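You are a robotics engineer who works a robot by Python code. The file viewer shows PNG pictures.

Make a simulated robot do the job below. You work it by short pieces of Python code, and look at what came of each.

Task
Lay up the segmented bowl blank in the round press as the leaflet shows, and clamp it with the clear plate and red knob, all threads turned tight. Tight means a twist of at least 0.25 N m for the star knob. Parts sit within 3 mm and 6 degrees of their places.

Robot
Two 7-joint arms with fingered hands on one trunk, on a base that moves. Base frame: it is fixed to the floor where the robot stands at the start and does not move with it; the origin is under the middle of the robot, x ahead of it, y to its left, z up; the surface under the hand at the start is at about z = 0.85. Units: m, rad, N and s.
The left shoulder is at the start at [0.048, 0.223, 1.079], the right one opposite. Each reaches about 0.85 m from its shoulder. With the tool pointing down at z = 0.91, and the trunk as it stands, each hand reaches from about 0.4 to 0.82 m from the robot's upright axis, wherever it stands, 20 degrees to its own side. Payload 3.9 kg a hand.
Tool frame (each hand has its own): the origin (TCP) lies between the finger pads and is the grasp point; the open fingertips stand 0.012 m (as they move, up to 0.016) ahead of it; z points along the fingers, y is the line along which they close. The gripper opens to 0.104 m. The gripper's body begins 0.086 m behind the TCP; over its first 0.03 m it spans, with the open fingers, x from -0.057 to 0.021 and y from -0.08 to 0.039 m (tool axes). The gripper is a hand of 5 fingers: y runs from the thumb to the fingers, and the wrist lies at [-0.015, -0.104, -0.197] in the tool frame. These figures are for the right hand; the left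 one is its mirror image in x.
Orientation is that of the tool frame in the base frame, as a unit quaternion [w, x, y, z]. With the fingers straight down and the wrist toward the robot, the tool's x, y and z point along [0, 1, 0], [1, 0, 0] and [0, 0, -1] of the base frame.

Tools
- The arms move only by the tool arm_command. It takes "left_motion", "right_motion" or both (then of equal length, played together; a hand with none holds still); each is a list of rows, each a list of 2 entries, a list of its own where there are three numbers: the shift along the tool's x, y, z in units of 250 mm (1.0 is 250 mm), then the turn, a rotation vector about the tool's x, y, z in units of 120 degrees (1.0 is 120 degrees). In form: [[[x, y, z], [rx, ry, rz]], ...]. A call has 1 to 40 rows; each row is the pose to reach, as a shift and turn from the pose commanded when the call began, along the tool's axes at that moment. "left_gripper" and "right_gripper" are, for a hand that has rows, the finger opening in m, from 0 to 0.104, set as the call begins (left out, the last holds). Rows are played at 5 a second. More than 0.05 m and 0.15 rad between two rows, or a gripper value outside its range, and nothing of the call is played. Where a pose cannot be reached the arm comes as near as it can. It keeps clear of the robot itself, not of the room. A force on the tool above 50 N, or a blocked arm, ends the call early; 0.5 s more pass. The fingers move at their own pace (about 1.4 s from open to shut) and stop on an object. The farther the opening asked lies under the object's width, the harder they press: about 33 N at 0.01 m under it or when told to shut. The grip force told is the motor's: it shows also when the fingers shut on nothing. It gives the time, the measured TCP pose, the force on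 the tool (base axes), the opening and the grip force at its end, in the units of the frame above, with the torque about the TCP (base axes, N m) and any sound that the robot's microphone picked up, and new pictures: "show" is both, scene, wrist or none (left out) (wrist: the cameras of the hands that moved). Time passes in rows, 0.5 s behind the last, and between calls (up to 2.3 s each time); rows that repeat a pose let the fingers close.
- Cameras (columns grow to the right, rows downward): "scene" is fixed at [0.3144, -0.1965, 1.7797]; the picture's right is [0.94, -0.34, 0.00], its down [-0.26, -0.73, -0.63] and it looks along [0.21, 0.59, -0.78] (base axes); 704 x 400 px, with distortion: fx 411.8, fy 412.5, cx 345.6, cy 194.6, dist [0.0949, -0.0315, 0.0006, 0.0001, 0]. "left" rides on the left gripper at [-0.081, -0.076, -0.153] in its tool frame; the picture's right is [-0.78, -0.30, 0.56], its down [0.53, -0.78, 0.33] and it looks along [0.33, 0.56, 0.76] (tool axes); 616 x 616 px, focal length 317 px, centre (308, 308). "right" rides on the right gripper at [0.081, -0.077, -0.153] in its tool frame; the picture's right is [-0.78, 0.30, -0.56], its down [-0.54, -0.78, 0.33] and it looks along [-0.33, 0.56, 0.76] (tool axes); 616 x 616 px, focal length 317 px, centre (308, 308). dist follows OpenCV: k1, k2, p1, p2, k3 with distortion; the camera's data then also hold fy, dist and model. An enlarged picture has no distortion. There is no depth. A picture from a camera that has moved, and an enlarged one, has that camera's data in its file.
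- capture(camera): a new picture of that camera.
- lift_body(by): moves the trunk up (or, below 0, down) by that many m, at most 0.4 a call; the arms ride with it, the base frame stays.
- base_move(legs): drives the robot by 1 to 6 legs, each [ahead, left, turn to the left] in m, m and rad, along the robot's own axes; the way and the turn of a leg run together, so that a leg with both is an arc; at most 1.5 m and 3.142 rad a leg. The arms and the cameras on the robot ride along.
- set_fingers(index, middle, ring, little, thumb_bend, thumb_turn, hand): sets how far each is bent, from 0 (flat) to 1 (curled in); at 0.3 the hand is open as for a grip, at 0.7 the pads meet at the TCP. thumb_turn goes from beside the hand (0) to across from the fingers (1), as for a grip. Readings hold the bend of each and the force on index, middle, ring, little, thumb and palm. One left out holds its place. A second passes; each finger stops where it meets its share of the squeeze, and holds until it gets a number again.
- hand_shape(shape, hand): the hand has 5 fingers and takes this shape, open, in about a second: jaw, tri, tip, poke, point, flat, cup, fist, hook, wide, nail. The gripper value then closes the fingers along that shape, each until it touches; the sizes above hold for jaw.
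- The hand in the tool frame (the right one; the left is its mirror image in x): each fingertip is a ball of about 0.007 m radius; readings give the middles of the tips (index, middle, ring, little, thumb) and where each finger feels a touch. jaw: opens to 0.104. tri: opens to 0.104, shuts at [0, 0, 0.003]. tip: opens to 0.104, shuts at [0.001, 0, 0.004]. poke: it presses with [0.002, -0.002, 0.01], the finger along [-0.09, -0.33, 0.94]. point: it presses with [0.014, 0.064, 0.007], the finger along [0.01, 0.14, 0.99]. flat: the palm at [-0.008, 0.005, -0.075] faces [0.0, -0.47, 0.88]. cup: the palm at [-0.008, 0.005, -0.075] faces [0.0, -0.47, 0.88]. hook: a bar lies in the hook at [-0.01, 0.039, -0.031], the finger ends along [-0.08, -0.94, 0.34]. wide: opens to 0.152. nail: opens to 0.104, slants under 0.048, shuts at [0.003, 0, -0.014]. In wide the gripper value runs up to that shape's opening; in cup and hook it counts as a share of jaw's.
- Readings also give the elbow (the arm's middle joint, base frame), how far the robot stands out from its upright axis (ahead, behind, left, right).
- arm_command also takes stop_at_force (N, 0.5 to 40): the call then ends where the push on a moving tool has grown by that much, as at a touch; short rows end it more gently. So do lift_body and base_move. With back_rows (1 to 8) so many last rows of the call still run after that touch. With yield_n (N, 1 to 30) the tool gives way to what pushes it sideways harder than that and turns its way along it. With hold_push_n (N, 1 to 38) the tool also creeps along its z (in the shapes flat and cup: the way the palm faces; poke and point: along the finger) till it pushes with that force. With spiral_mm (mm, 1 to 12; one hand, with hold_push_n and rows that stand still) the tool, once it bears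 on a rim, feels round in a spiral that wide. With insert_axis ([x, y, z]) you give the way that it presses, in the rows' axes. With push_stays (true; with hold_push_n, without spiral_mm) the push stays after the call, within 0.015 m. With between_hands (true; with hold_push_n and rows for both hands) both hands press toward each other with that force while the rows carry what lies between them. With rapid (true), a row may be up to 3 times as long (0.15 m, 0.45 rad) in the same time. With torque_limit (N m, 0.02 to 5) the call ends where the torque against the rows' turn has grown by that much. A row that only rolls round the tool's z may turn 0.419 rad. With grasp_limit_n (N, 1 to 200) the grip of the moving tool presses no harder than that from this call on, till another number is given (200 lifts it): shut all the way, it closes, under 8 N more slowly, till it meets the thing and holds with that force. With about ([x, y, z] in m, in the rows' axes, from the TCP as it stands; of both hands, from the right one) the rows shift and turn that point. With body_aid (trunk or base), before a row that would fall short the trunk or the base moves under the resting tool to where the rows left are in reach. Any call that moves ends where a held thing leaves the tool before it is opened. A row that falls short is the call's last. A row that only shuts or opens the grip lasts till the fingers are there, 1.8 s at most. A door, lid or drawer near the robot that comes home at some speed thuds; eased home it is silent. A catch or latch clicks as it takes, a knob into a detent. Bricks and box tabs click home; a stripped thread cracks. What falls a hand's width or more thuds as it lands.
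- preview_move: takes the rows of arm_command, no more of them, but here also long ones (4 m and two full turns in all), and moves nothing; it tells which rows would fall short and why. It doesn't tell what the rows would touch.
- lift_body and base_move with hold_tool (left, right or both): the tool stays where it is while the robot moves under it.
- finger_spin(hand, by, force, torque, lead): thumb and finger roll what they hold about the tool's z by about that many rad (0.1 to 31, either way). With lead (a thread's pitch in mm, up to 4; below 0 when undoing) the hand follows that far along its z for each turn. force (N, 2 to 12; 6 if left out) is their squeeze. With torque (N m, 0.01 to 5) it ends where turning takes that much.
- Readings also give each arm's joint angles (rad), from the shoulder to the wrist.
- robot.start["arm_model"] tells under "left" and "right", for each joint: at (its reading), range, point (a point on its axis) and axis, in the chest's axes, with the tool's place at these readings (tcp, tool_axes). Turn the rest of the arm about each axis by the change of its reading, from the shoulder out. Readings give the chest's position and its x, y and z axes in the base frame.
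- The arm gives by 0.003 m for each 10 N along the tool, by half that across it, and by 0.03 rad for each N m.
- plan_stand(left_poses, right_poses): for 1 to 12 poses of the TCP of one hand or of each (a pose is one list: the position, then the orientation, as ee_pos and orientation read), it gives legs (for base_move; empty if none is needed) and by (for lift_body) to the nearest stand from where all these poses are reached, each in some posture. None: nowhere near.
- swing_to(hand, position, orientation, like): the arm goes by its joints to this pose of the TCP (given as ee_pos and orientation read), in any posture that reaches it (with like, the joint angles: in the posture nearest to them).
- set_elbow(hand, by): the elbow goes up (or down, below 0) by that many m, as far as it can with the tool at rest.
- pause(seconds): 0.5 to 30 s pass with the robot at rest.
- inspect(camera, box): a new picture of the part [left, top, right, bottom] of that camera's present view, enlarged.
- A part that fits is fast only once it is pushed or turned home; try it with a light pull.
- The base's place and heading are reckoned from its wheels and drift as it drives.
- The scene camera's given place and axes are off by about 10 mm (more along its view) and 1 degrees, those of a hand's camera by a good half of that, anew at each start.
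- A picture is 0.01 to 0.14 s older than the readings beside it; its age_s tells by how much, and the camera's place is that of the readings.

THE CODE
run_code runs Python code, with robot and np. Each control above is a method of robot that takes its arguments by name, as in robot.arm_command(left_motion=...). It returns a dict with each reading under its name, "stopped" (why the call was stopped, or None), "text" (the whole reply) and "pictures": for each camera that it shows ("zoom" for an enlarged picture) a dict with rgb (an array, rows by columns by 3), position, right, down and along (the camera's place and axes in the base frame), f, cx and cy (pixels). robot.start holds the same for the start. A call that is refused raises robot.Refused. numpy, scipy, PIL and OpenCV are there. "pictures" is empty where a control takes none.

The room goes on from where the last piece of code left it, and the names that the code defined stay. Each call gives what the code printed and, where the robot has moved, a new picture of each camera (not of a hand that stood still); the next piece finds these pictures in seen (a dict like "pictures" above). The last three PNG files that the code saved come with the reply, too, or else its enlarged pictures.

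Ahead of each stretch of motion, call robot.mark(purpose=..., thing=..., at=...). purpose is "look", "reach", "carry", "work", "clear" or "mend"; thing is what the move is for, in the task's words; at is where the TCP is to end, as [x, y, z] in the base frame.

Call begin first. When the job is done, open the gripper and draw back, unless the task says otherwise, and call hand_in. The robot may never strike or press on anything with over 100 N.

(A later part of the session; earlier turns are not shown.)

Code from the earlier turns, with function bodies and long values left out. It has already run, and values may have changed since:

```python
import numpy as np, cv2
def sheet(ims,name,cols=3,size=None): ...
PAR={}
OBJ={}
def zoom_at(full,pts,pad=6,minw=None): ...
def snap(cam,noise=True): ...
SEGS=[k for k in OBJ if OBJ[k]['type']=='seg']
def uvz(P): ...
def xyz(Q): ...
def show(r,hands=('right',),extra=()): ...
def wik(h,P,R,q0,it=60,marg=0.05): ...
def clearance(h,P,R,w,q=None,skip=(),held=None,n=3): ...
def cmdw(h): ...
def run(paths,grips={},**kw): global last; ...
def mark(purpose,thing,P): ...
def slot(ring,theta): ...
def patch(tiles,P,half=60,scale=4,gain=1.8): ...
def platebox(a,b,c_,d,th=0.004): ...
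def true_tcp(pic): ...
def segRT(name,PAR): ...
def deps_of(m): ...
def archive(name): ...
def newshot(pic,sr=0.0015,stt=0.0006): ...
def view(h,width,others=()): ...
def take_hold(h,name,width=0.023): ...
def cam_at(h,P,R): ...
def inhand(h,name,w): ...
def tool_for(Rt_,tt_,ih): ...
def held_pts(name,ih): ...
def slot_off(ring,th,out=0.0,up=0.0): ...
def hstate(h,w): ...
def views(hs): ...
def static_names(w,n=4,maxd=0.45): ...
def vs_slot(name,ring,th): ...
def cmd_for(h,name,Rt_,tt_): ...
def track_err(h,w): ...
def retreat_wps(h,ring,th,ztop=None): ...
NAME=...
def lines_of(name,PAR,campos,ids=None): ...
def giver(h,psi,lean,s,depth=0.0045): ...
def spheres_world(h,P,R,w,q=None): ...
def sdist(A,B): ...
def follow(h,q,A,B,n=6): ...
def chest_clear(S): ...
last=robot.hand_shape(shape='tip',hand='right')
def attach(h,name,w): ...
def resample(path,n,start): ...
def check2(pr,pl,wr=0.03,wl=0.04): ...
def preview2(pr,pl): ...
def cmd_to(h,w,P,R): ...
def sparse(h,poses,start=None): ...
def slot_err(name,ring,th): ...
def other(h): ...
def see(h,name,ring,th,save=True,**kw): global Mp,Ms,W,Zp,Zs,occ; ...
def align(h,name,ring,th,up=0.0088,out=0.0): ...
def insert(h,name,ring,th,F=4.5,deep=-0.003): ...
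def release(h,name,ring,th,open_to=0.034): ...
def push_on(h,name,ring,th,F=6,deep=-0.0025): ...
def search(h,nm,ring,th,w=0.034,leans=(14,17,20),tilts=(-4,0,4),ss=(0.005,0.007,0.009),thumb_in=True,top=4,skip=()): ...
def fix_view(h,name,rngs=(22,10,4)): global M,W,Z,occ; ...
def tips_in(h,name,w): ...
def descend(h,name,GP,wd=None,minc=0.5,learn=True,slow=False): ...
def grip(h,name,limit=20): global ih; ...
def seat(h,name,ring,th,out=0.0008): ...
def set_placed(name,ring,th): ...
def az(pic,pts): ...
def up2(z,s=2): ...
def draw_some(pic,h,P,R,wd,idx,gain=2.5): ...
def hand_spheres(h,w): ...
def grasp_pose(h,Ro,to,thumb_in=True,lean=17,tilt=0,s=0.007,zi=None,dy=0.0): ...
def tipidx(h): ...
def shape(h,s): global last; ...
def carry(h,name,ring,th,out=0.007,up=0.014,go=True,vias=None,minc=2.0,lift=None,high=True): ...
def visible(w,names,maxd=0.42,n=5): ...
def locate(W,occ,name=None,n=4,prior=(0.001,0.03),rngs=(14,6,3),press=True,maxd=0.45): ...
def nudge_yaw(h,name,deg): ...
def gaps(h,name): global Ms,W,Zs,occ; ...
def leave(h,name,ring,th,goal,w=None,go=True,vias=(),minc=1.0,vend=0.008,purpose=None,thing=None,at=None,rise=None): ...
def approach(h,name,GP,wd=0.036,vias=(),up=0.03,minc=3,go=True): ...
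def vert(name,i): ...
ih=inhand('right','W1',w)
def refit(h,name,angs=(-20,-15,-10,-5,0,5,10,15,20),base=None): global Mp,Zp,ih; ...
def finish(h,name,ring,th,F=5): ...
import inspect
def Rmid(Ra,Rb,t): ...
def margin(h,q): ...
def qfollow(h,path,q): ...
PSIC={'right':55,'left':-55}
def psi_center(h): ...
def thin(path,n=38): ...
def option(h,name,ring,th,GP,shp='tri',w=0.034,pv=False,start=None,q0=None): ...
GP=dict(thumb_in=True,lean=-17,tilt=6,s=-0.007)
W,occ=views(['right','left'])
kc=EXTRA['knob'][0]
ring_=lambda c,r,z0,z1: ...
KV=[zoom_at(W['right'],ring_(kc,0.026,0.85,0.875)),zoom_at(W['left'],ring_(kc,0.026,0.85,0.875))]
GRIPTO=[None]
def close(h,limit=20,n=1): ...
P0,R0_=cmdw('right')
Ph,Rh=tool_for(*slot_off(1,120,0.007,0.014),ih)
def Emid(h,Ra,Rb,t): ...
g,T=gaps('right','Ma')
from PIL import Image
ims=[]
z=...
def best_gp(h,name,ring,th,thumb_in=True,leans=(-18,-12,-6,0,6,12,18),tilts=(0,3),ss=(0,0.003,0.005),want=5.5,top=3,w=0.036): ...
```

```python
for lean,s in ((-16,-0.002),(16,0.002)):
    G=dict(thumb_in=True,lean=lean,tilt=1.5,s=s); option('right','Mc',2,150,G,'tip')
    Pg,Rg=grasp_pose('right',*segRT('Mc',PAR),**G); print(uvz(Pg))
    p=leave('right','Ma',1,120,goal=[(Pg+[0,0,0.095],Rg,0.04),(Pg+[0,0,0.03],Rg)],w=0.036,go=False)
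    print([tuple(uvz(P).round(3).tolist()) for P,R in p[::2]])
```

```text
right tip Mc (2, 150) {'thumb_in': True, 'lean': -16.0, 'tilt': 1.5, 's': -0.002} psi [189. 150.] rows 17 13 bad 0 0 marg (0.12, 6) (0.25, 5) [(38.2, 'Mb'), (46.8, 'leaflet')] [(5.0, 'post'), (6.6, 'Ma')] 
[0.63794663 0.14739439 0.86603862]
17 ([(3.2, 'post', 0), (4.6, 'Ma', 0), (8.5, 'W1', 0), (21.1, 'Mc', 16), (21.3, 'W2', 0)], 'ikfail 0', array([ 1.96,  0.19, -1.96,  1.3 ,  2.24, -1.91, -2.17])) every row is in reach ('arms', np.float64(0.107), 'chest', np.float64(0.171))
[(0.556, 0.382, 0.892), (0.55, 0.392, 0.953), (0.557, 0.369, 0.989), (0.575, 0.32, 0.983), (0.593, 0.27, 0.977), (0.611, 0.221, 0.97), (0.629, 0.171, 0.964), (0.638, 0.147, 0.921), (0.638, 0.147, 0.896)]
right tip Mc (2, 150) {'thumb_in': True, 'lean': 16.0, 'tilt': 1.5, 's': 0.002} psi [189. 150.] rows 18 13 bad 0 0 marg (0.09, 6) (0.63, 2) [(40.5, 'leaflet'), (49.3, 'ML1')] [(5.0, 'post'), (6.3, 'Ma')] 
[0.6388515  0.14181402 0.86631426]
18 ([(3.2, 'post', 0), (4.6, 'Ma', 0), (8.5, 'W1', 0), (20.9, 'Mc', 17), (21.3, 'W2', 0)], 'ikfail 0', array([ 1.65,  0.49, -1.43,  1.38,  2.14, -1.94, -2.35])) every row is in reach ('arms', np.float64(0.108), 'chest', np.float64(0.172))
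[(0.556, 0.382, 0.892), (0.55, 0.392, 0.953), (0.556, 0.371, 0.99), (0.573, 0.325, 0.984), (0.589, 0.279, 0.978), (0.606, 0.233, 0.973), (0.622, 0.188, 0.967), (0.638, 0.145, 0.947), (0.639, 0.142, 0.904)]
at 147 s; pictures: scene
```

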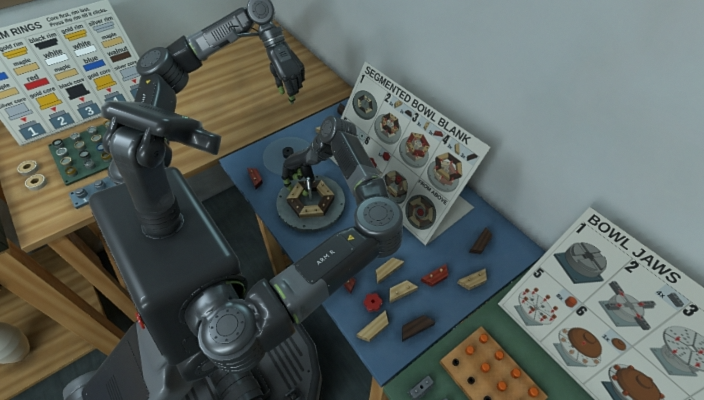

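```python
def nextpick(h,prev,ring,th,name,G,w=0.036,vias=(),hi=0.095,rise=None,go=True):
    global GP
    GP=G; Pg,Rg=grasp_pose(h,*segRT(name,PAR),**G)
    return leave(h,prev,ring,th,goal=[(Pg+[0,0,hi],Rg,0.04),(Pg+[0,0,0.03],Rg)],w=w,vias=vias,purpose='reach',thing=NAME[name],at=Pg,rise=rise,go=go)
assert g.min()>0.002
p=nextpick('right','Ma',1,120,'Mc',dict(thumb_in=True,lean=-16,tilt=1.5,s=-0.002,zi=0.0115),rise=0.118)
T=descend('right','Mc',GP)
```

```text
17 ([(3.2, 'post', 0), (4.6, 'Ma', 0), (8.5, 'W1', 0), (21.3, 'W2', 0), (21.4, 'Mc', 16)], 'ikfail 0', array([ 1.96,  0.19, -1.97,  1.3 ,  2.24, -1.91, -2.17])) every row is in reach ('arms', np.float64(0.106), 'chest', np.float64(0.17))
t 151.3 stopped: None
right pos [0.5767, 0.3112, 0.8983] F [0.6, 0.1, -0.5] M [-0.03, 0.02, -0.01] w 0.0373 gf 0.2 ff [0.0, 0.0, 0.0, 0.0, 0.0, 0.0]
   joint angles [1.936, 0.206, -1.927, 1.307, 2.208, -1.93, -2.159]
  >> right joints allow a turn about the tool's z of: [5.236, -0.873]
[('Mc', 'r', 7, 1.5), ('ML1', 'r', 9, 0.8), ('Md', 'r', 8, 1.1), ('R1', 'r', 11, 1.1)]
shot [0.7 0.1 0.9 0.6 0.1 0.8]
corr [-1.   1.2 -2.6] [(5.5, 'Mc'), (38.2, 'Mb'), (46.9, 'leaflet')]
t 152.4 stopped: None
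right pos [0.5748, 0.3118, 0.8627] F [0.4, 0.4, -0.3] M [0.01, 0.0, 0.0] w 0.0373 gf 0.1 ff [0.0, 0.1, 0.0, 0.0, 0.0, 0.0]
  >> right joints allow a turn about the tool's z of: [5.061, -1.047]
[('Mc', 'r', 7, 1.0), ('ML1', 'r', 9, 0.8), ('Md', 'r', 8, 1.2), ('R1', 'r', 11, 1.2)]
shot [ 0.3  0.3 -0.2  0.6  0.2 -0.2]
tips [[-0.0027, -0.0254, 0.0084], [-0.0026, 0.0253, 0.0111]] [(1.9, 'table'), (4.9, 'Mc'), (37.0, 'Mb')]
at 152 s; pictures: scene, right, a.png
```

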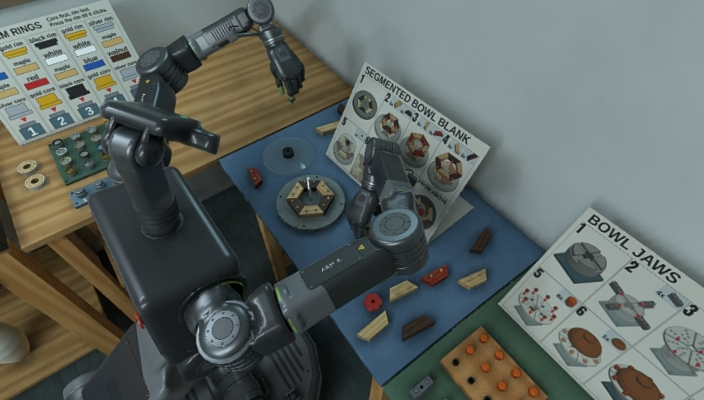

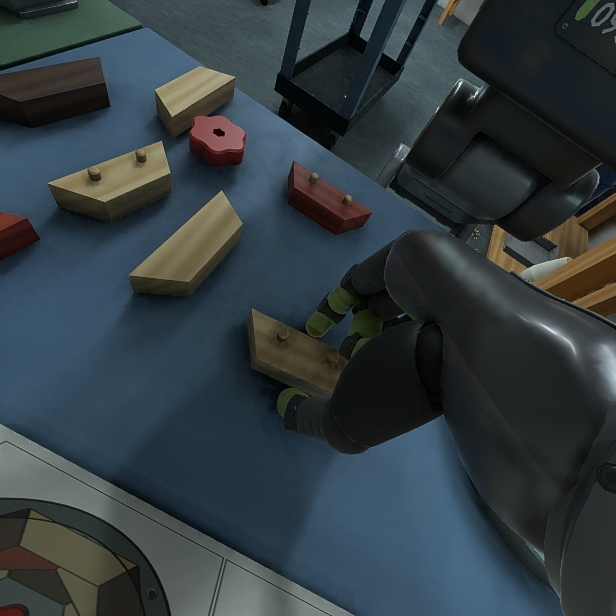

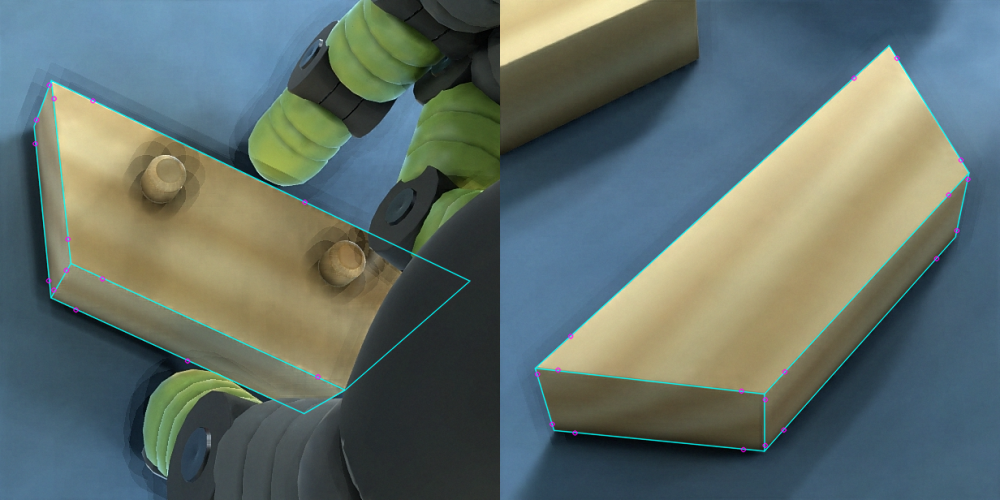

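```python
def grip2(h,name,T,limit=11,zm=0.0115):
    P,R=cmdw(h); Ro,to=segRT(name,PAR); dz=zm-T[:,2].mean(); dy=-(T[0,1]+T[-1,1])/2
    d=np.array([0,dy if abs(dy)>0.0008 else 0,dz if abs(dz)>0.0008 else 0]); print('adj',(d*1000).round(1))
    GRIPTO[0]=(P+Ro@d,R); grip(h,name,limit)
grip2('right','Mc',T)
p=carry('right','Mc',2,150,go=False)
print([tuple(uvz(P).round(3).tolist()) for P,R in p[::2]])
Ph,Rh=tool_for(*slot_off(2,150,0.007,0.014),ih); P0,R0_=cmdw('right')
p=carry('right','Mc',2,150,go=False,vias=[(xyz([0.505,0.29,0.955]),Emid('right',R0_,Rh,0.7),0.05)],high=False)
print([tuple(uvz(P).round(3).tolist()) for P,R in p[::2]])
```

```text
adj [0.  0.  1.7]
t 153.1 stopped: None
right pos [0.5759, 0.3131, 0.8657] F [-0.6, -0.9, -0.4] M [-0.01, 0.0, -0.03] w 0.0259 gf 0.1 ff [0.5, 0.0, 0.0, 0.0, 0.4, 0.0]
  >> right joints allow a turn about the tool's z of: [5.061, -1.047]
Traceback (most recent call last):
  File "code126", line 5, in <module>
    grip2('right','Mc',T)
    ~~~~~^^^^^^^^^^^^^^^^
  File "code126", line 4, in grip2
    GRIPTO[0]=(P+Ro@d,R); grip(h,name,limit)
                          ~~~~^^^^^^^^^^^^^^
AssertionError
at 153 s; pictures: scene, right
```

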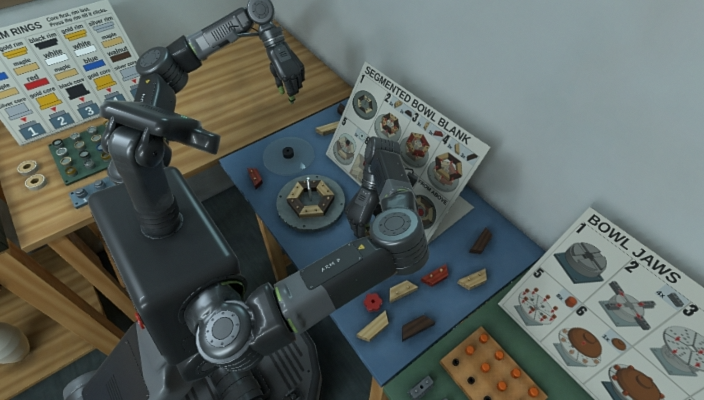

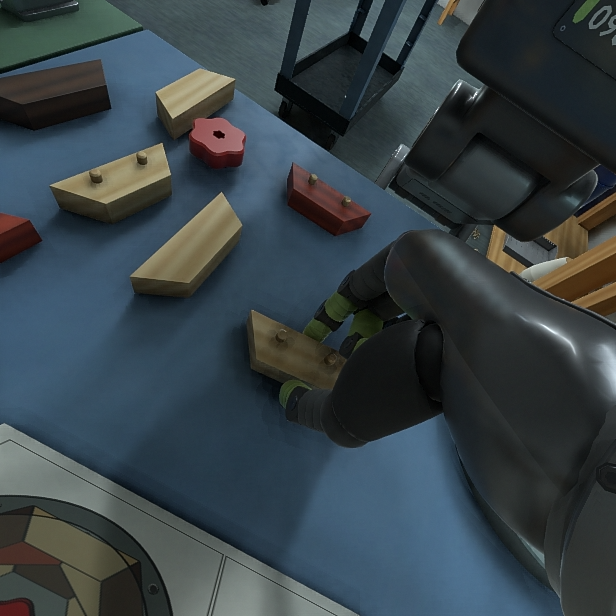

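```python
r=robot.capture(camera='right'); print({k:r.get(k) for k in ('time_s','right_grip_width','right_gripper_force','right_finger forces')})
def close(h,limit=20,n=1):
    global last
    if GRIPTO[0] is None:
        r=robot.capture(camera=h)
        if r.get(h+'_gripper_force',0)>0.9*limit: last={**last,**{k:v for k,v in r.items() if k!='pictures'}}; return last
        return run({h:[cmdw(h)]*n},{h:0.0},grasp_limit_n=limit)
    P,R=GRIPTO[0]; GRIPTO[0]=None
    r=run({h:[(P,R)]*3},{h:0.0},grasp_limit_n=limit)
    return r if r[h+'_gripper_force']>0.9*limit else close(h,limit)
def grip2(h,name,T,limit=11,zm=0.0115):
    P,R=cmdw(h); Ro,to=segRT(name,PAR); dz=zm-T[:,2].mean(); dy=-(T[0,1]+T[-1,1])/2
    d=np.array([0,dy if abs(dy)>0.0012 else 0,dz if abs(dz)>0.0010 else 0]); print('adj',(d*1000).round(1))
    GRIPTO[0]=(P+Ro@d,R) if d.any() else None
    grip(h,name,limit)
grip('right','Mc',11)
p=carry('right','Mc',2,150,go=False)
print([tuple(uvz(P).round(3).tolist()) for P,R in p[::2]])
Ph,Rh=tool_for(*slot_off(2,150,0.007,0.014),ih); P0,R0_=cmdw('right')
p=carry('right','Mc',2,150,go=False,vias=[(xyz([0.505,0.29,0.955]),Emid('right',R0_,Rh,0.7),0.05)],high=False)
print([tuple(uvz(P).round(3).tolist()) for P,R in p[::2]])
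```

```text
{'time_s': None, 'right_grip_width': None, 'right_gripper_force': None, 'right_finger forces': None}
t 153.8 stopped: None
right pos [0.576, 0.3131, 0.8655] F [0.1, -0.3, 0.6] M [0.01, -0.01, -0.01] w 0.0219 gf 11.5 ff [9.1, 0.0, 0.1, 0.0, 9.1, 0.1]
  >> right joints allow a turn about the tool's z of: [5.061, -1.047]
[('ML1', 'r', 9, 0.6), ('Md', 'r', 9, 2.0), ('R1', 'r', 11, 1.3), ('WL1', 'r', 7, 2.1)]
[('Mc', 'r', 7, 2.1)]
moved by grip (along,across,deg) [0.05 1.14] 0.12
free fit - table fit [-0.07 -0.03  0.01] [-0.16  0.28  0.04] sd [ 0.21  0.15  1.02 11.66  7.29  3.69] res 1.7
tips [[-0.0021, -0.0171, 0.01], [-0.0033, 0.0194, 0.0122]]
14 ([(8.0, 'held-Ma', 13), (8.0, 'held-W2', 13), (11.4, 'post', 13), (13.0, 'held-post', 7), (16.0, 'Ma', 13)], 'ikfail 0', array([ 1.96, -0.15, -1.85,  1.24,  2.59, -1.46, -1.3 ])) every row is in reach ('arms', np.float64(0.12), 'chest', np.float64(0.139))
[(0.637, 0.149, 0.879), (0.621, 0.176, 0.926), (0.586, 0.237, 0.951), (0.55, 0.298, 0.975), (0.514, 0.359, 0.999), (0.508, 0.38, 0.957), (0.519, 0.375, 0.92)]
12 ([(8.0, 'held-Ma', 11), (8.0, 'held-W2', 11), (11.4, 'post', 11), (16.0, 'Ma', 11), (19.0, 'W2', 11)], 'ikfail 0', array([ 1.95, -0.15, -1.83,  1.24,  2.57, -1.47, -1.3 ])) every row is in reach ('arms', np.float64(0.121), 'chest', np.float64(0.154))
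[(0.637, 0.149, 0.879), (0.613, 0.174, 0.923), (0.563, 0.229, 0.938), (0.515, 0.286, 0.951), (0.51, 0.357, 0.944), (0.519, 0.375, 0.92)]
at 154 s; pictures: scene, right, a.png
```

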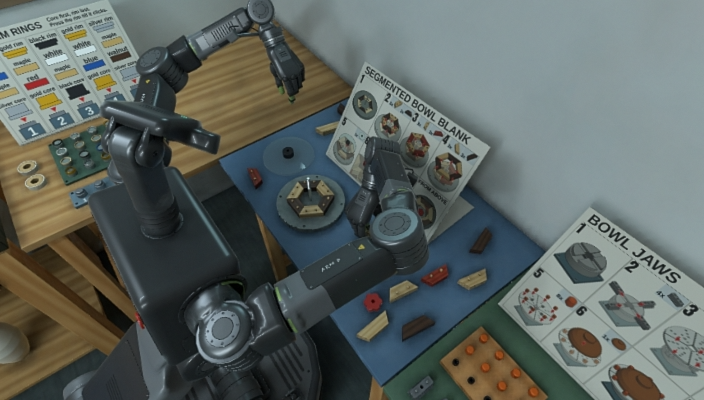

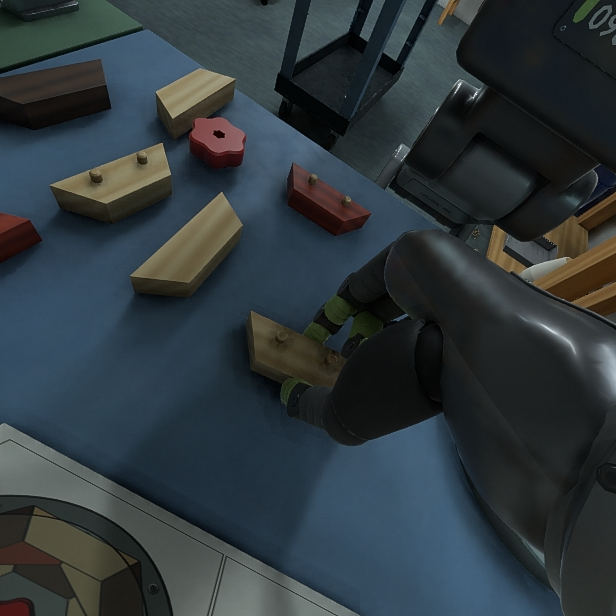

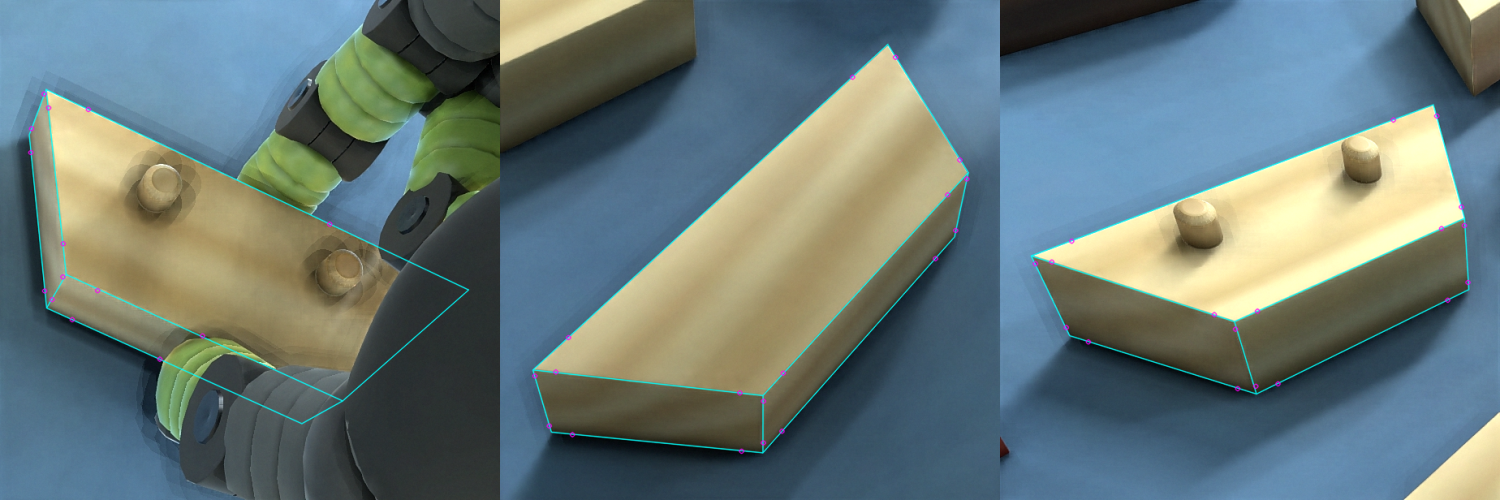

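```python
def place(h,name,ring,th,F=6,deep=-0.0028,out=0.0005):
    e,a=slot_err(name,ring,th); assert e[2]>0.008 and abs(e[0])<0.005 and np.abs(a).max()<6,(e,a)
    P0,R0=cmdw(h); Pa,Ra=cmd_for(h,name,*slot_off(ring,th,out,0.0082)); Pb,Rb=cmd_for(h,name,*slot_off(ring,th,0,deep))
    n1=max(2,int(np.ceil(np.linalg.norm(Pa-P0)/0.0038)))
    path=[(P0+(Pa-P0)*t,Rmid(R0,Ra,t)) for t in np.arange(1,n1+1)/n1]+[(Pa+(Pb-Pa)*t,Rb) for t in (0.15,0.35,0.58,0.8,1.0)]
    mark('work',NAME[name],Pb-[0,0,deep]) if False else None
    r=run({h:path},stop_at_force=F); show(r,(h,)); e,a=see(h,name,ring,th)
    if 0.0007<e[2]<0.005: e,a=push_on(h,name,ring,th,F=F+1)
    return e,a
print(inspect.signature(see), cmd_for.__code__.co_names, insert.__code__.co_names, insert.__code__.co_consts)
e,a=carry('right','Mc',2,150,vias=[(xyz([0.505,0.29,0.955]),Emid('right',R0_,Rh,0.7),0.05)],high=False,out=0.002,up=0.013)
```

```text
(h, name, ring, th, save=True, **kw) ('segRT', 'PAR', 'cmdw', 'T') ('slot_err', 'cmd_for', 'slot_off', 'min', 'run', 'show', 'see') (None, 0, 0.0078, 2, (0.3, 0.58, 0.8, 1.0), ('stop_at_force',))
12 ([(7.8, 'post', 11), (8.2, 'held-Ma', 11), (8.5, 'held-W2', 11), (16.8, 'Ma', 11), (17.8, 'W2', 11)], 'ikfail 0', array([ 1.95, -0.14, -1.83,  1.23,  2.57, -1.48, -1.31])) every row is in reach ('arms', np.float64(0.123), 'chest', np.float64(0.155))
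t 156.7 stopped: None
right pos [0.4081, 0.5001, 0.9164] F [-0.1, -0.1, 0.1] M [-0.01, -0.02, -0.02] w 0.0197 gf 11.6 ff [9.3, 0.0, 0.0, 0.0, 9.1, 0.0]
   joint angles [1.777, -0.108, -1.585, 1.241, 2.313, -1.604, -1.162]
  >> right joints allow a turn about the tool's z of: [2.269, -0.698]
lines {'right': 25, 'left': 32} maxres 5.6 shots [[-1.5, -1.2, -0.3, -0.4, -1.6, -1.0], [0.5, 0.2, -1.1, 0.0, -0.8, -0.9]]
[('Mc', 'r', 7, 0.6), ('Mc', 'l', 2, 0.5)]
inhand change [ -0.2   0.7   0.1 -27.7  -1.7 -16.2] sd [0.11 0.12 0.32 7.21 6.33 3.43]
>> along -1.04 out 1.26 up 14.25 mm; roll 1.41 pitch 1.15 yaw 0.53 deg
at 157 s; pictures: scene, right, a.png
```

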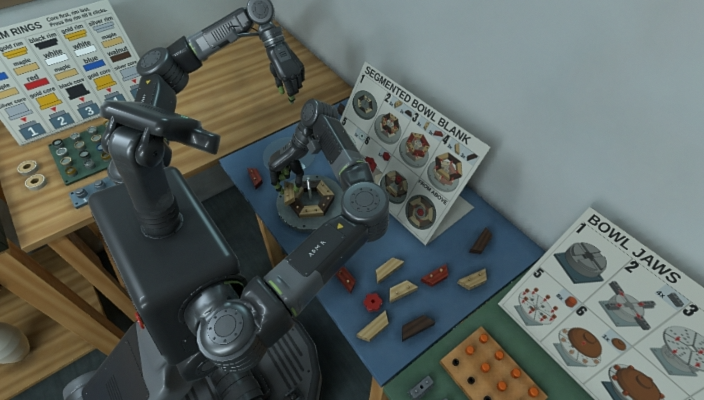

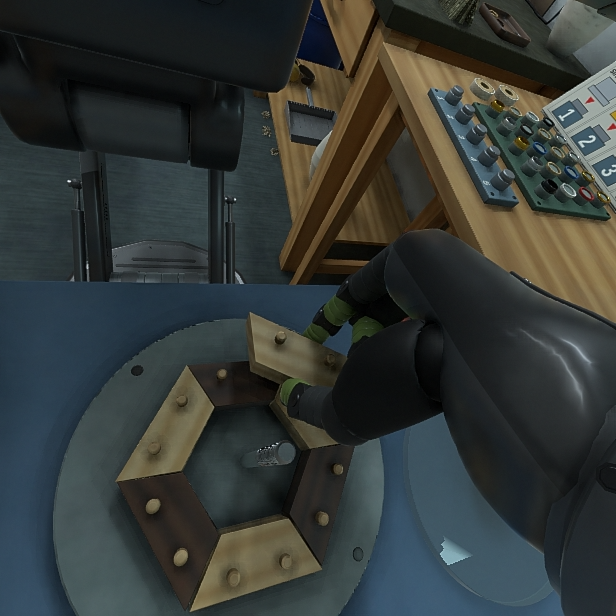

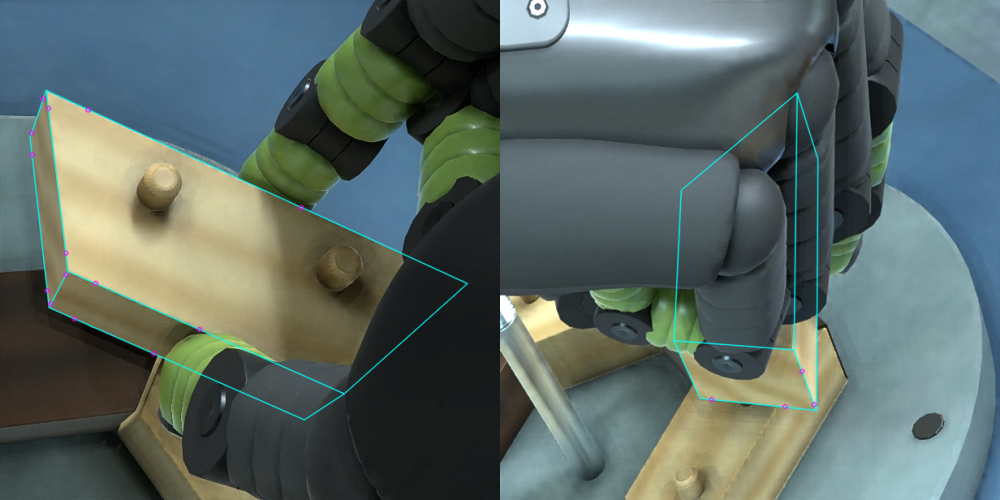

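```python
e,a=place('right','Mc',2,150,out=0.0)
```

```text
t 158.4 stopped: None
right pos [0.4091, 0.4974, 0.9016] F [1.8, 1.8, 3.9] M [-0.03, -0.05, 0.01] w 0.0197 gf 11.1 ff [9.9, 0.0, 0.0, 0.0, 10.0, 0.1]
  >> right joints allow a turn about the tool's z of: [2.094, -0.698]
lines {'right': 22, 'left': 31} maxres 1.6 shots [[0.5, 0.2, -1.2, -1.1, 0.4, -0.7], [0.6, 0.5, -1.2, -0.0, -0.8, -0.9]]
[('Mc', 'r', 6, 0.8), ('Mc', 'l', 2, 0.9)]
inhand change [ 0.3 -0.3 -0.5 -8.3 -2.8 -4. ] sd [0.11 0.12 0.33 7.39 6.39 3.23]
>> along 0.77 out -0.16 up 0.07 mm; roll 0.61 pitch 0.21 yaw -0.08 deg
at 158 s; pictures: scene, right, a.png
```

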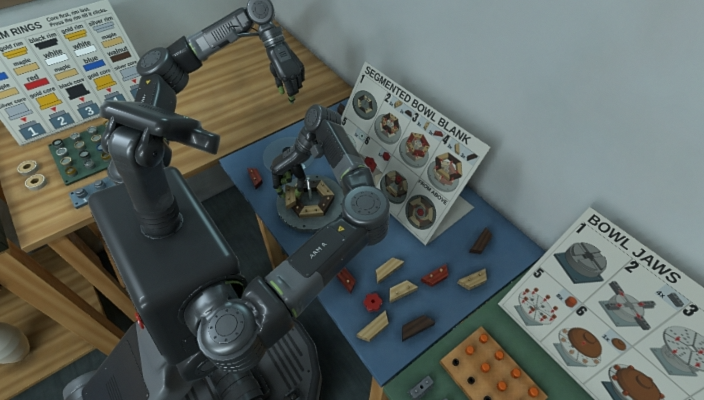

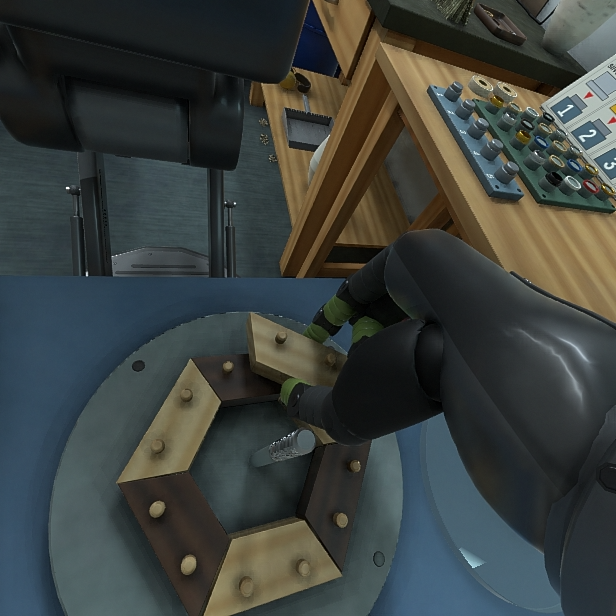

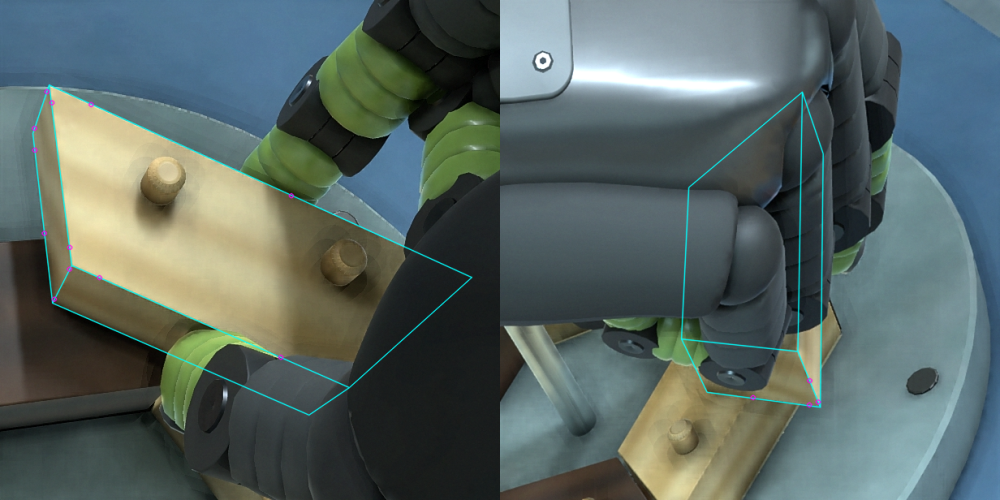

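```python
release('right','Mc',2,150,0.034); g,T=gaps('right','Mc')
for lean,s in ((-16,-0.002),(16,0.002)):
    option('right','R1',2,90,dict(thumb_in=True,lean=lean,tilt=1.5,s=s),'tip')
G=dict(thumb_in=True,lean=-16,tilt=1.5,s=-0.002,zi=0.012)
p=nextpick('right','Mc',2,150,'R1',G,go=False,rise=0.065,hi=0.075)
print([tuple(uvz(P).round(3).tolist()) for P,R in p[::2]])
Image.fromarray(W['right']['rgb'][::4,::4]).save('s.png')
```

```text
t 160.7 stopped: None
right pos [0.4095, 0.4977, 0.9015] F [-0.3, 0.4, -0.6] M [-0.01, 0.0, 0.0] w 0.0343 gf 0.1 ff [0.1, 0.0, 0.1, 0.0, 0.0, 0.1]
  >> right joints allow a turn about the tool's z of: [2.094, -0.698]
lines {'right': 25, 'left': 32} maxres 1.6 shots [[0.1, 0.6, -0.6, -0.9, 0.2, -0.5], [0.7, 0.5, -1.2, -0.0, -0.7, -0.9]]
gaps mm [6.2 3.5] clear [(5.3, 'post'), (6.2, 'Ma'), (7.4, 'W2')] along 0.72 out -0.15 up 0.00 mm; roll 0.00 pitch 0.00 yaw -0.30 deg
right tip R1 (2, 90) {'thumb_in': True, 'lean': -16.0, 'tilt': 1.5, 's': -0.002} psi [181.  90.] rows 13 19 bad 0 0 marg (0.1, 6) (0.55, 2) [(42.3, 'ML1'), (62.9, 'knob')] [(5.0, 'post'), (6.5, 'W1')] 
right tip R1 (2, 90) {'thumb_in': True, 'lean': 16.0, 'tilt': 1.5, 's': 0.002} psi [181.  90.] rows 13 19 bad 0 0 marg (0.29, 6) (0.57, 2) [(34.5, 'ML1'), (53.7, 'knob')] [(5.0, 'post'), (5.3, 'W1')] 
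13 ([(4.0, 'Mc', 0), (5.4, 'post', 0), (10.2, 'Ma', 0), (11.2, 'W2', 0), (22.8, 'R1', 12)], 'ikfail 0', array([ 1.71,  0.55, -1.55,  1.9 ,  2.17, -1.95, -1.59])) every row is in reach ('arms', np.float64(0.122), 'chest', np.float64(0.158))
[(0.525, 0.37, 0.909), (0.508, 0.366, 0.959), (0.509, 0.294, 0.956), (0.511, 0.221, 0.951), (0.513, 0.149, 0.945), (0.514, 0.101, 0.92), (0.514, 0.099, 0.897)]
at 161 s; pictures: scene, right, s.png
```

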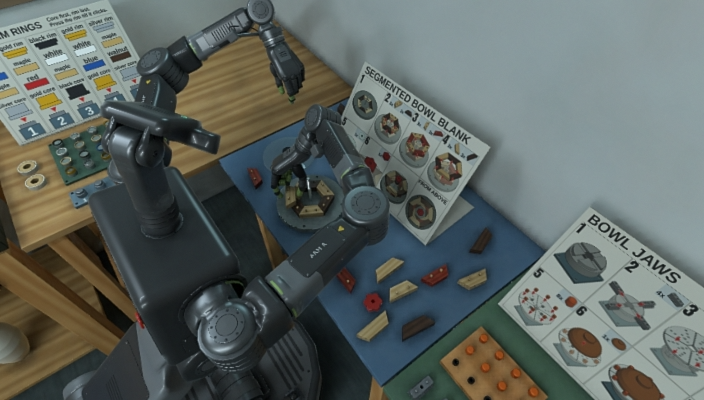

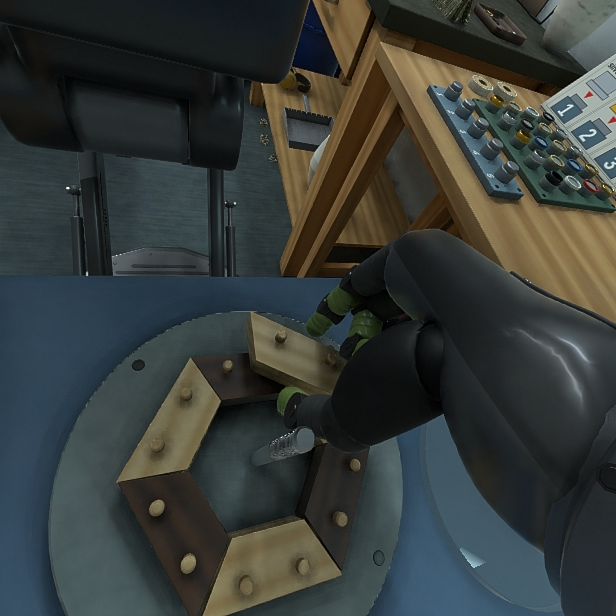

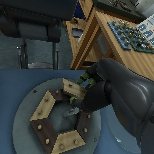

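```python
def transit(h,path,w,held=None,a=2,b=-2):
    q=np.array(last[h+'_joint angles']); out=[]
    for i,(P,R) in enumerate(path):
        q,ok=wik(h,P,R,q,marg=0.01)
        if a<=i<len(path)+b:
            c=clearance(h,P,R,w,q,('table','held-table'),held,n=1)[0]; out.append((c[0],c[1],i))
    return sorted(out)[:3]
tr=transit('right',p,0.036); print(tr); assert tr[0][0]>12 and g.min()>0.002
p=nextpick('right','Mc',2,150,'R1',G,rise=0.065,hi=0.075)
T=descend('right','R1',GP)
```

```text
[(22.5, 'post', 2), (24.0, 'post', 3), (36.0, 'post', 4)]
13 ([(4.0, 'Mc', 0), (5.4, 'post', 0), (10.2, 'Ma', 0), (11.2, 'W2', 0), (22.8, 'R1', 12)], 'ikfail 0', array([ 1.71,  0.55, -1.55,  1.9 ,  2.17, -1.95, -1.59])) every row is in reach ('arms', np.float64(0.122), 'chest', np.float64(0.158))
t 163.7 stopped: None
right pos [0.4706, 0.2309, 0.8984] F [-0.3, 0.6, 0.0] M [-0.04, 0.0, -0.02] w 0.0351 gf 0.1 ff [0.0, 0.0, 0.0, 0.0, 0.0, 0.1]
   joint angles [1.864, 0.548, -1.745, 1.909, 2.231, -1.822, -1.691]
  >> right joints allow a turn about the tool's z of: [2.094, -1.745]
[('R1', 'r', 7, 1.0), ('ML1', 'r', 3, 0.8), ('Md', 'r', 8, 0.6), ('ML2', 'r', 5, 0.3)]
shot [ 0.3  0.9 -0.5  0.4 -0.1  0.2]
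corr [-0.6  2.  -2.4] [(4.4, 'R1'), (42.3, 'ML1'), (63.0, 'knob')]
t 164.9 stopped: None
right pos [0.4695, 0.234, 0.8654] F [0.0, -0.6, 0.1] M [-0.01, -0.07, 0.03] w 0.0351 gf 0.1 ff [0.1, 0.0, 0.0, 0.0, 0.0, 0.1]
  >> right joints allow a turn about the tool's z of: [1.92, -1.745]
[('R1', 'r', 4, 1.8), ('ML1', 'r', 2, 7.2), ('ML2', 'r', 3, 1.3)]
shot [-0.5  0.7 -6.5  1.   0.   1.1]
tips [[-0.0048, -0.0251, 0.01], [-0.0045, 0.0264, 0.013]] [(4.1, 'table'), (4.2, 'R1'), (43.2, 'ML1')]
at 165 s; pictures: scene, right, a.png
```

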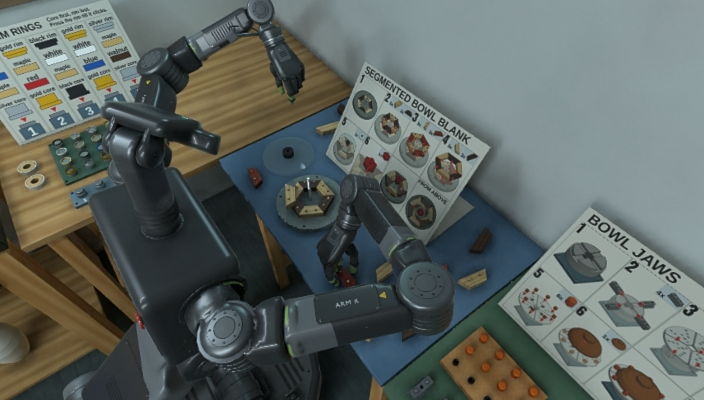

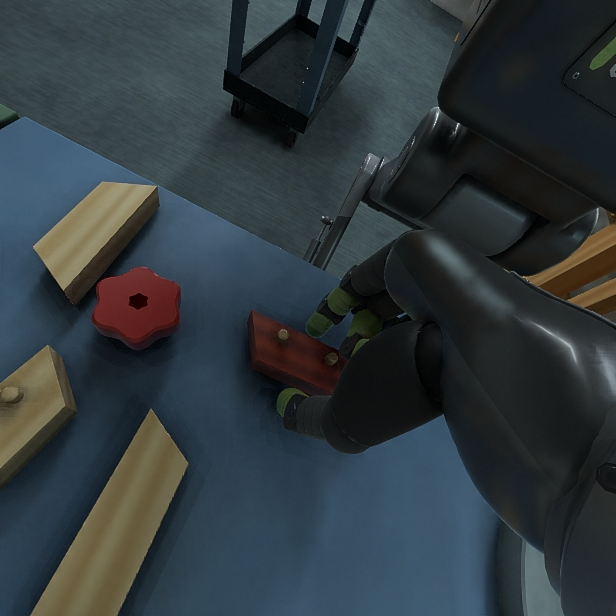

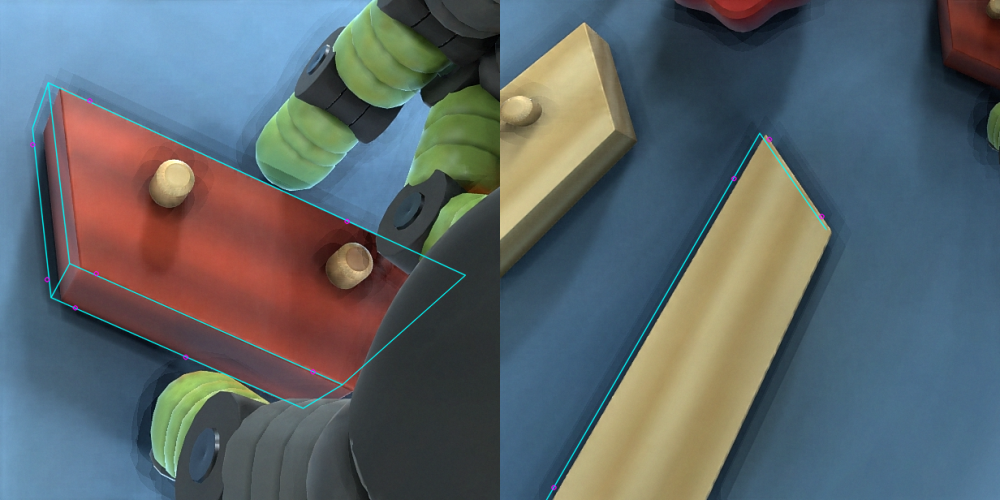

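```python
grip('right','R1',11)
KV.append(zoom_at(snap('right'),ring_(kc,0.026,0.85,0.875)))
```

```text
t 166.0 stopped: None
right pos [0.4696, 0.2341, 0.8655] F [0.2, 0.2, -0.3] M [0.0, 0.0, 0.01] w 0.0244 gf 10.5 ff [6.8, 0.0, 0.0, 0.1, 6.8, 0.0]
  >> right joints allow a turn about the tool's z of: [1.92, -1.745]
[('ML1', 'r', 1, 0.9), ('ML2', 'r', 3, 0.8)]
[('R1', 'r', 7, 2.5)]
moved by grip (along,across,deg) [ 0.05 -0.47] -0.09
free fit - table fit [-0.23 -0.04 -1.53] [ 0.61 -1.41 -0.03] sd [ 0.2   0.14  1.04 11.25  6.62  3.04] res 0.5
tips [[-0.003, -0.0177, 0.0109], [-0.0032, 0.0194, 0.0125]]
at 166 s; pictures: scene, right, a.png
```

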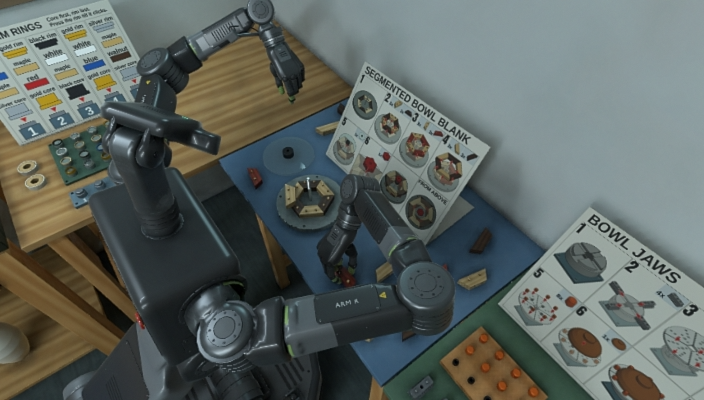

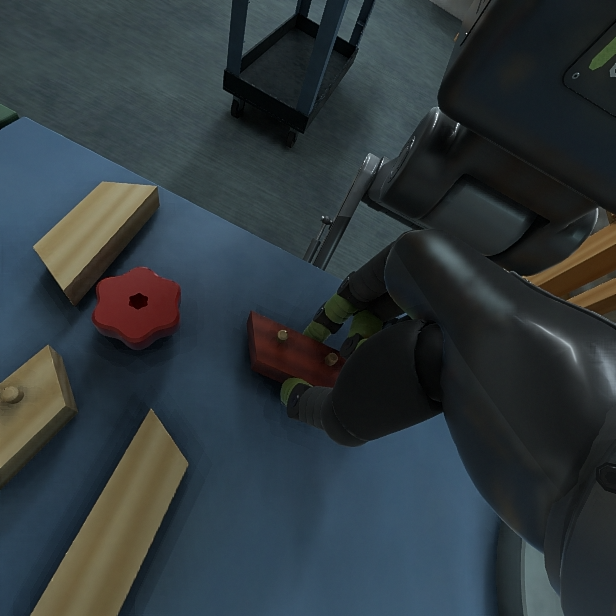

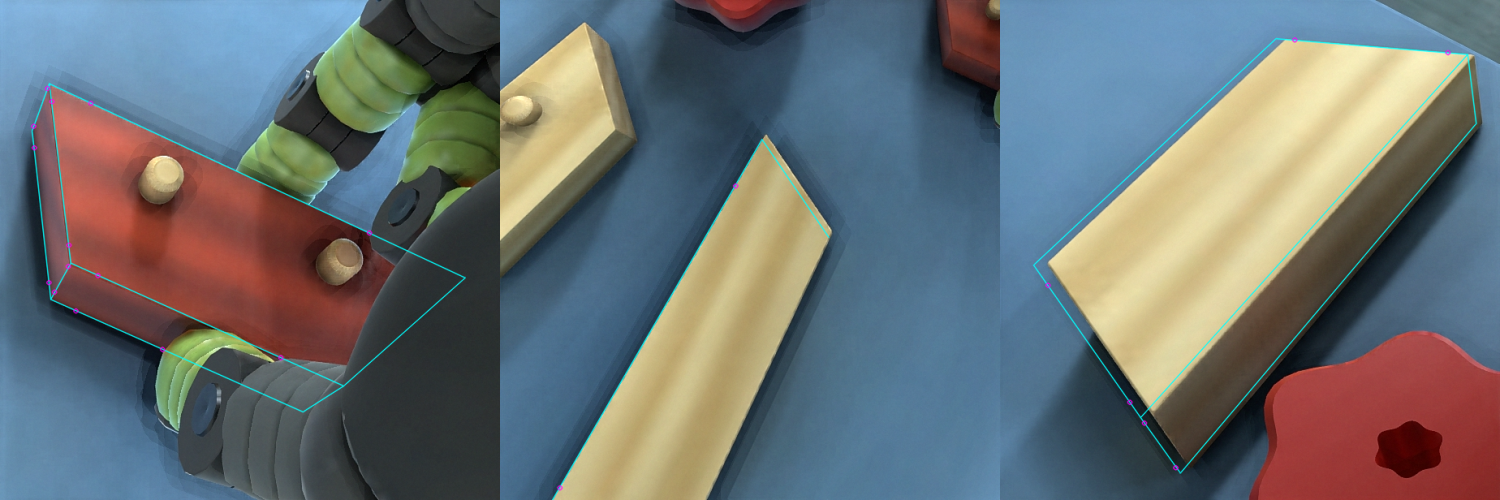

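```python
def carry2(h,name,ring,th,via=None,t=0.6,out=0.006,up=0.015,high=True,lift=None,go=True,mint=10,vias=None):
    P0,R0_=cmdw(h); Ph,Rh=tool_for(*slot_off(ring,th,out,up),ih)
    if vias is None: vias=[] if via is None else [(xyz(via),Emid(h,R0_,Rh,t),0.05)]
    p=carry(h,name,ring,th,out=out,up=up,go=False,vias=vias,high=high,lift=lift)
    tr=transit(h,p,0.024,held_pts(name,ih),a=2,b=-3); print(tr,[tuple(uvz(P).round(3).tolist()) for P,R in p[::3]])
    if not go: return p
    assert tr[0][0]>mint
    return carry(h,name,ring,th,out=out,up=up,vias=vias,high=high,lift=lift)
e,a=carry2('right','R1',2,90,via=[0.515,0.30,0.995],t=0.6)
```

```text
19 ([(4.2, 'held-Mc', 18), (9.0, 'held-Ma', 18), (9.0, 'post', 18), (9.1, 'held-W1', 18), (17.5, 'W1', 18)], 'ikfail 0', array([ 2.01,  0.11, -1.9 ,  1.51,  2.45, -0.79, -0.45])) every row is in reach ('arms', np.float64(0.095), 'chest', np.float64(0.158))
[(24.6, 'held-post', 11), (25.0, 'held-post', 10), (31.3, 'post', 15)] [(0.514, 0.101, 0.878), (0.514, 0.153, 0.936), (0.515, 0.23, 0.967), (0.52, 0.306, 0.995), (0.552, 0.378, 1.004), (0.575, 0.413, 0.96), (0.575, 0.399, 0.917)]
19 ([(4.2, 'held-Mc', 18), (9.0, 'held-Ma', 18), (9.0, 'post', 18), (9.1, 'held-W1', 18), (17.5, 'W1', 18)], 'ikfail 0', array([ 2.01,  0.11, -1.9 ,  1.51,  2.45, -0.79, -0.45])) every row is in reach ('arms', np.float64(0.095), 'chest', np.float64(0.158))
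t 170.3 stopped: None
right pos [0.4502, 0.5377, 0.9184] F [1.0, 0.5, -0.2] M [0.0, 0.0, 0.01] w 0.0228 gf 10.7 ff [9.0, 0.0, 0.0, 0.0, 9.1, 0.1]
   joint angles [1.932, 0.143, -1.777, 1.524, 2.288, -0.864, -0.349]
  >> right joints allow a turn about the tool's z of: [1.222, -1.396]
lines {'right': 24, 'left': 26} maxres 2.2 shots [[-0.6, -1.2, 0.3, 0.2, 0.1, -0.1], [1.5, 0.3, -1.3, -0.1, -1.0, -0.8]]
[('R1', 'r', 7, 0.6), ('R1', 'l', 6, 0.6)]
inhand change [  0.3   0.   -0.7   2.3   5.4 -10.8] sd [0.08 0.1  0.21 5.28 3.35 2.71]
>> along -0.36 out 5.36 up 17.88 mm; roll -0.21 pitch 0.72 yaw 0.62 deg
at 170 s; pictures: scene, right, a.png
```

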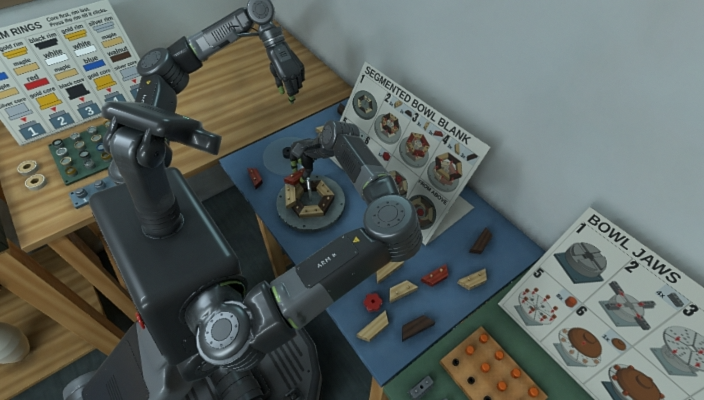

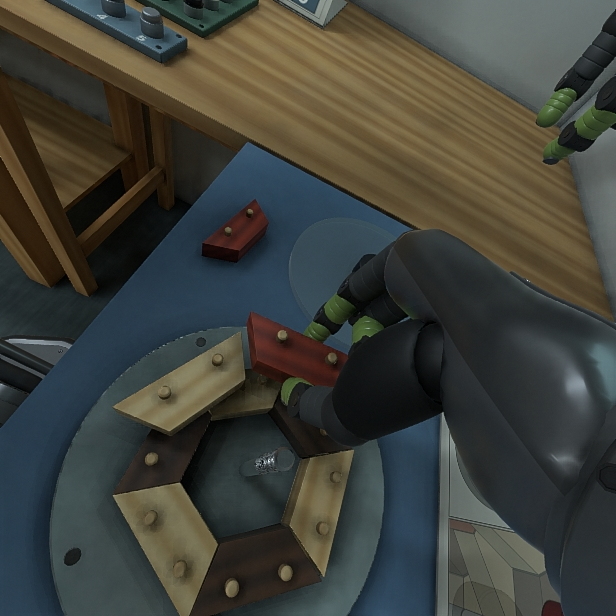

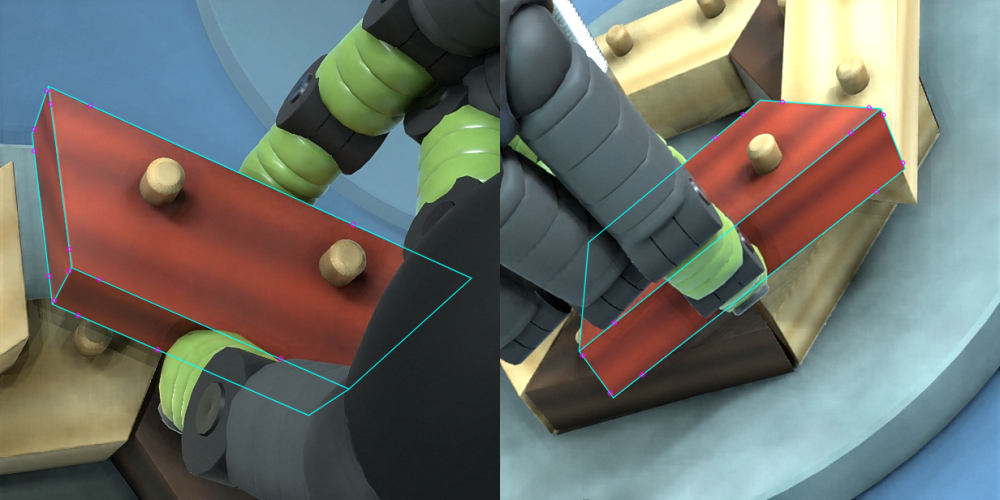

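```python
e,a=place('right','R1',2,90,out=0.0005)
```

```text
t 172.8 stopped: stopped in row 8 (right hand): the force on the tool changed by as much as was asked; the commanded pose now lies on the row's line, as far along as the tool got
right pos [0.4509, 0.5331, 0.9006] F [-0.6, -0.4, 1.7] M [0.02, -0.01, -0.02] w 0.0228 gf 10.5 ff [9.3, 0.0, 0.0, 0.1, 9.9, 0.0]
  >> right joints allow a turn about the tool's z of: [1.047, -1.396]
  >> stopped in row 8 (right hand): the force on the tool changed by as much as was asked; the commanded pose now lies on the row's line, as far along as the tool got
lines {'right': 24, 'left': 24} maxres 2.0 shots [[-0.7, -1.5, 1.7, 0.1, -0.3, -0.3], [1.4, 0.3, -1.4, -0.1, -0.9, -0.9]]
[('R1', 'r', 3, 0.7), ('R1', 'l', 6, 1.4)]
inhand change [-0.  -0.2 -0.3 -7.4  2.1 -2.3] sd [0.12 0.11 0.2  5.37 5.36 3.1 ]
>> along 0.36 out 0.58 up 0.09 mm; roll 0.36 pitch -0.08 yaw -0.40 deg
at 173 s; pictures: scene, right, a.png
```

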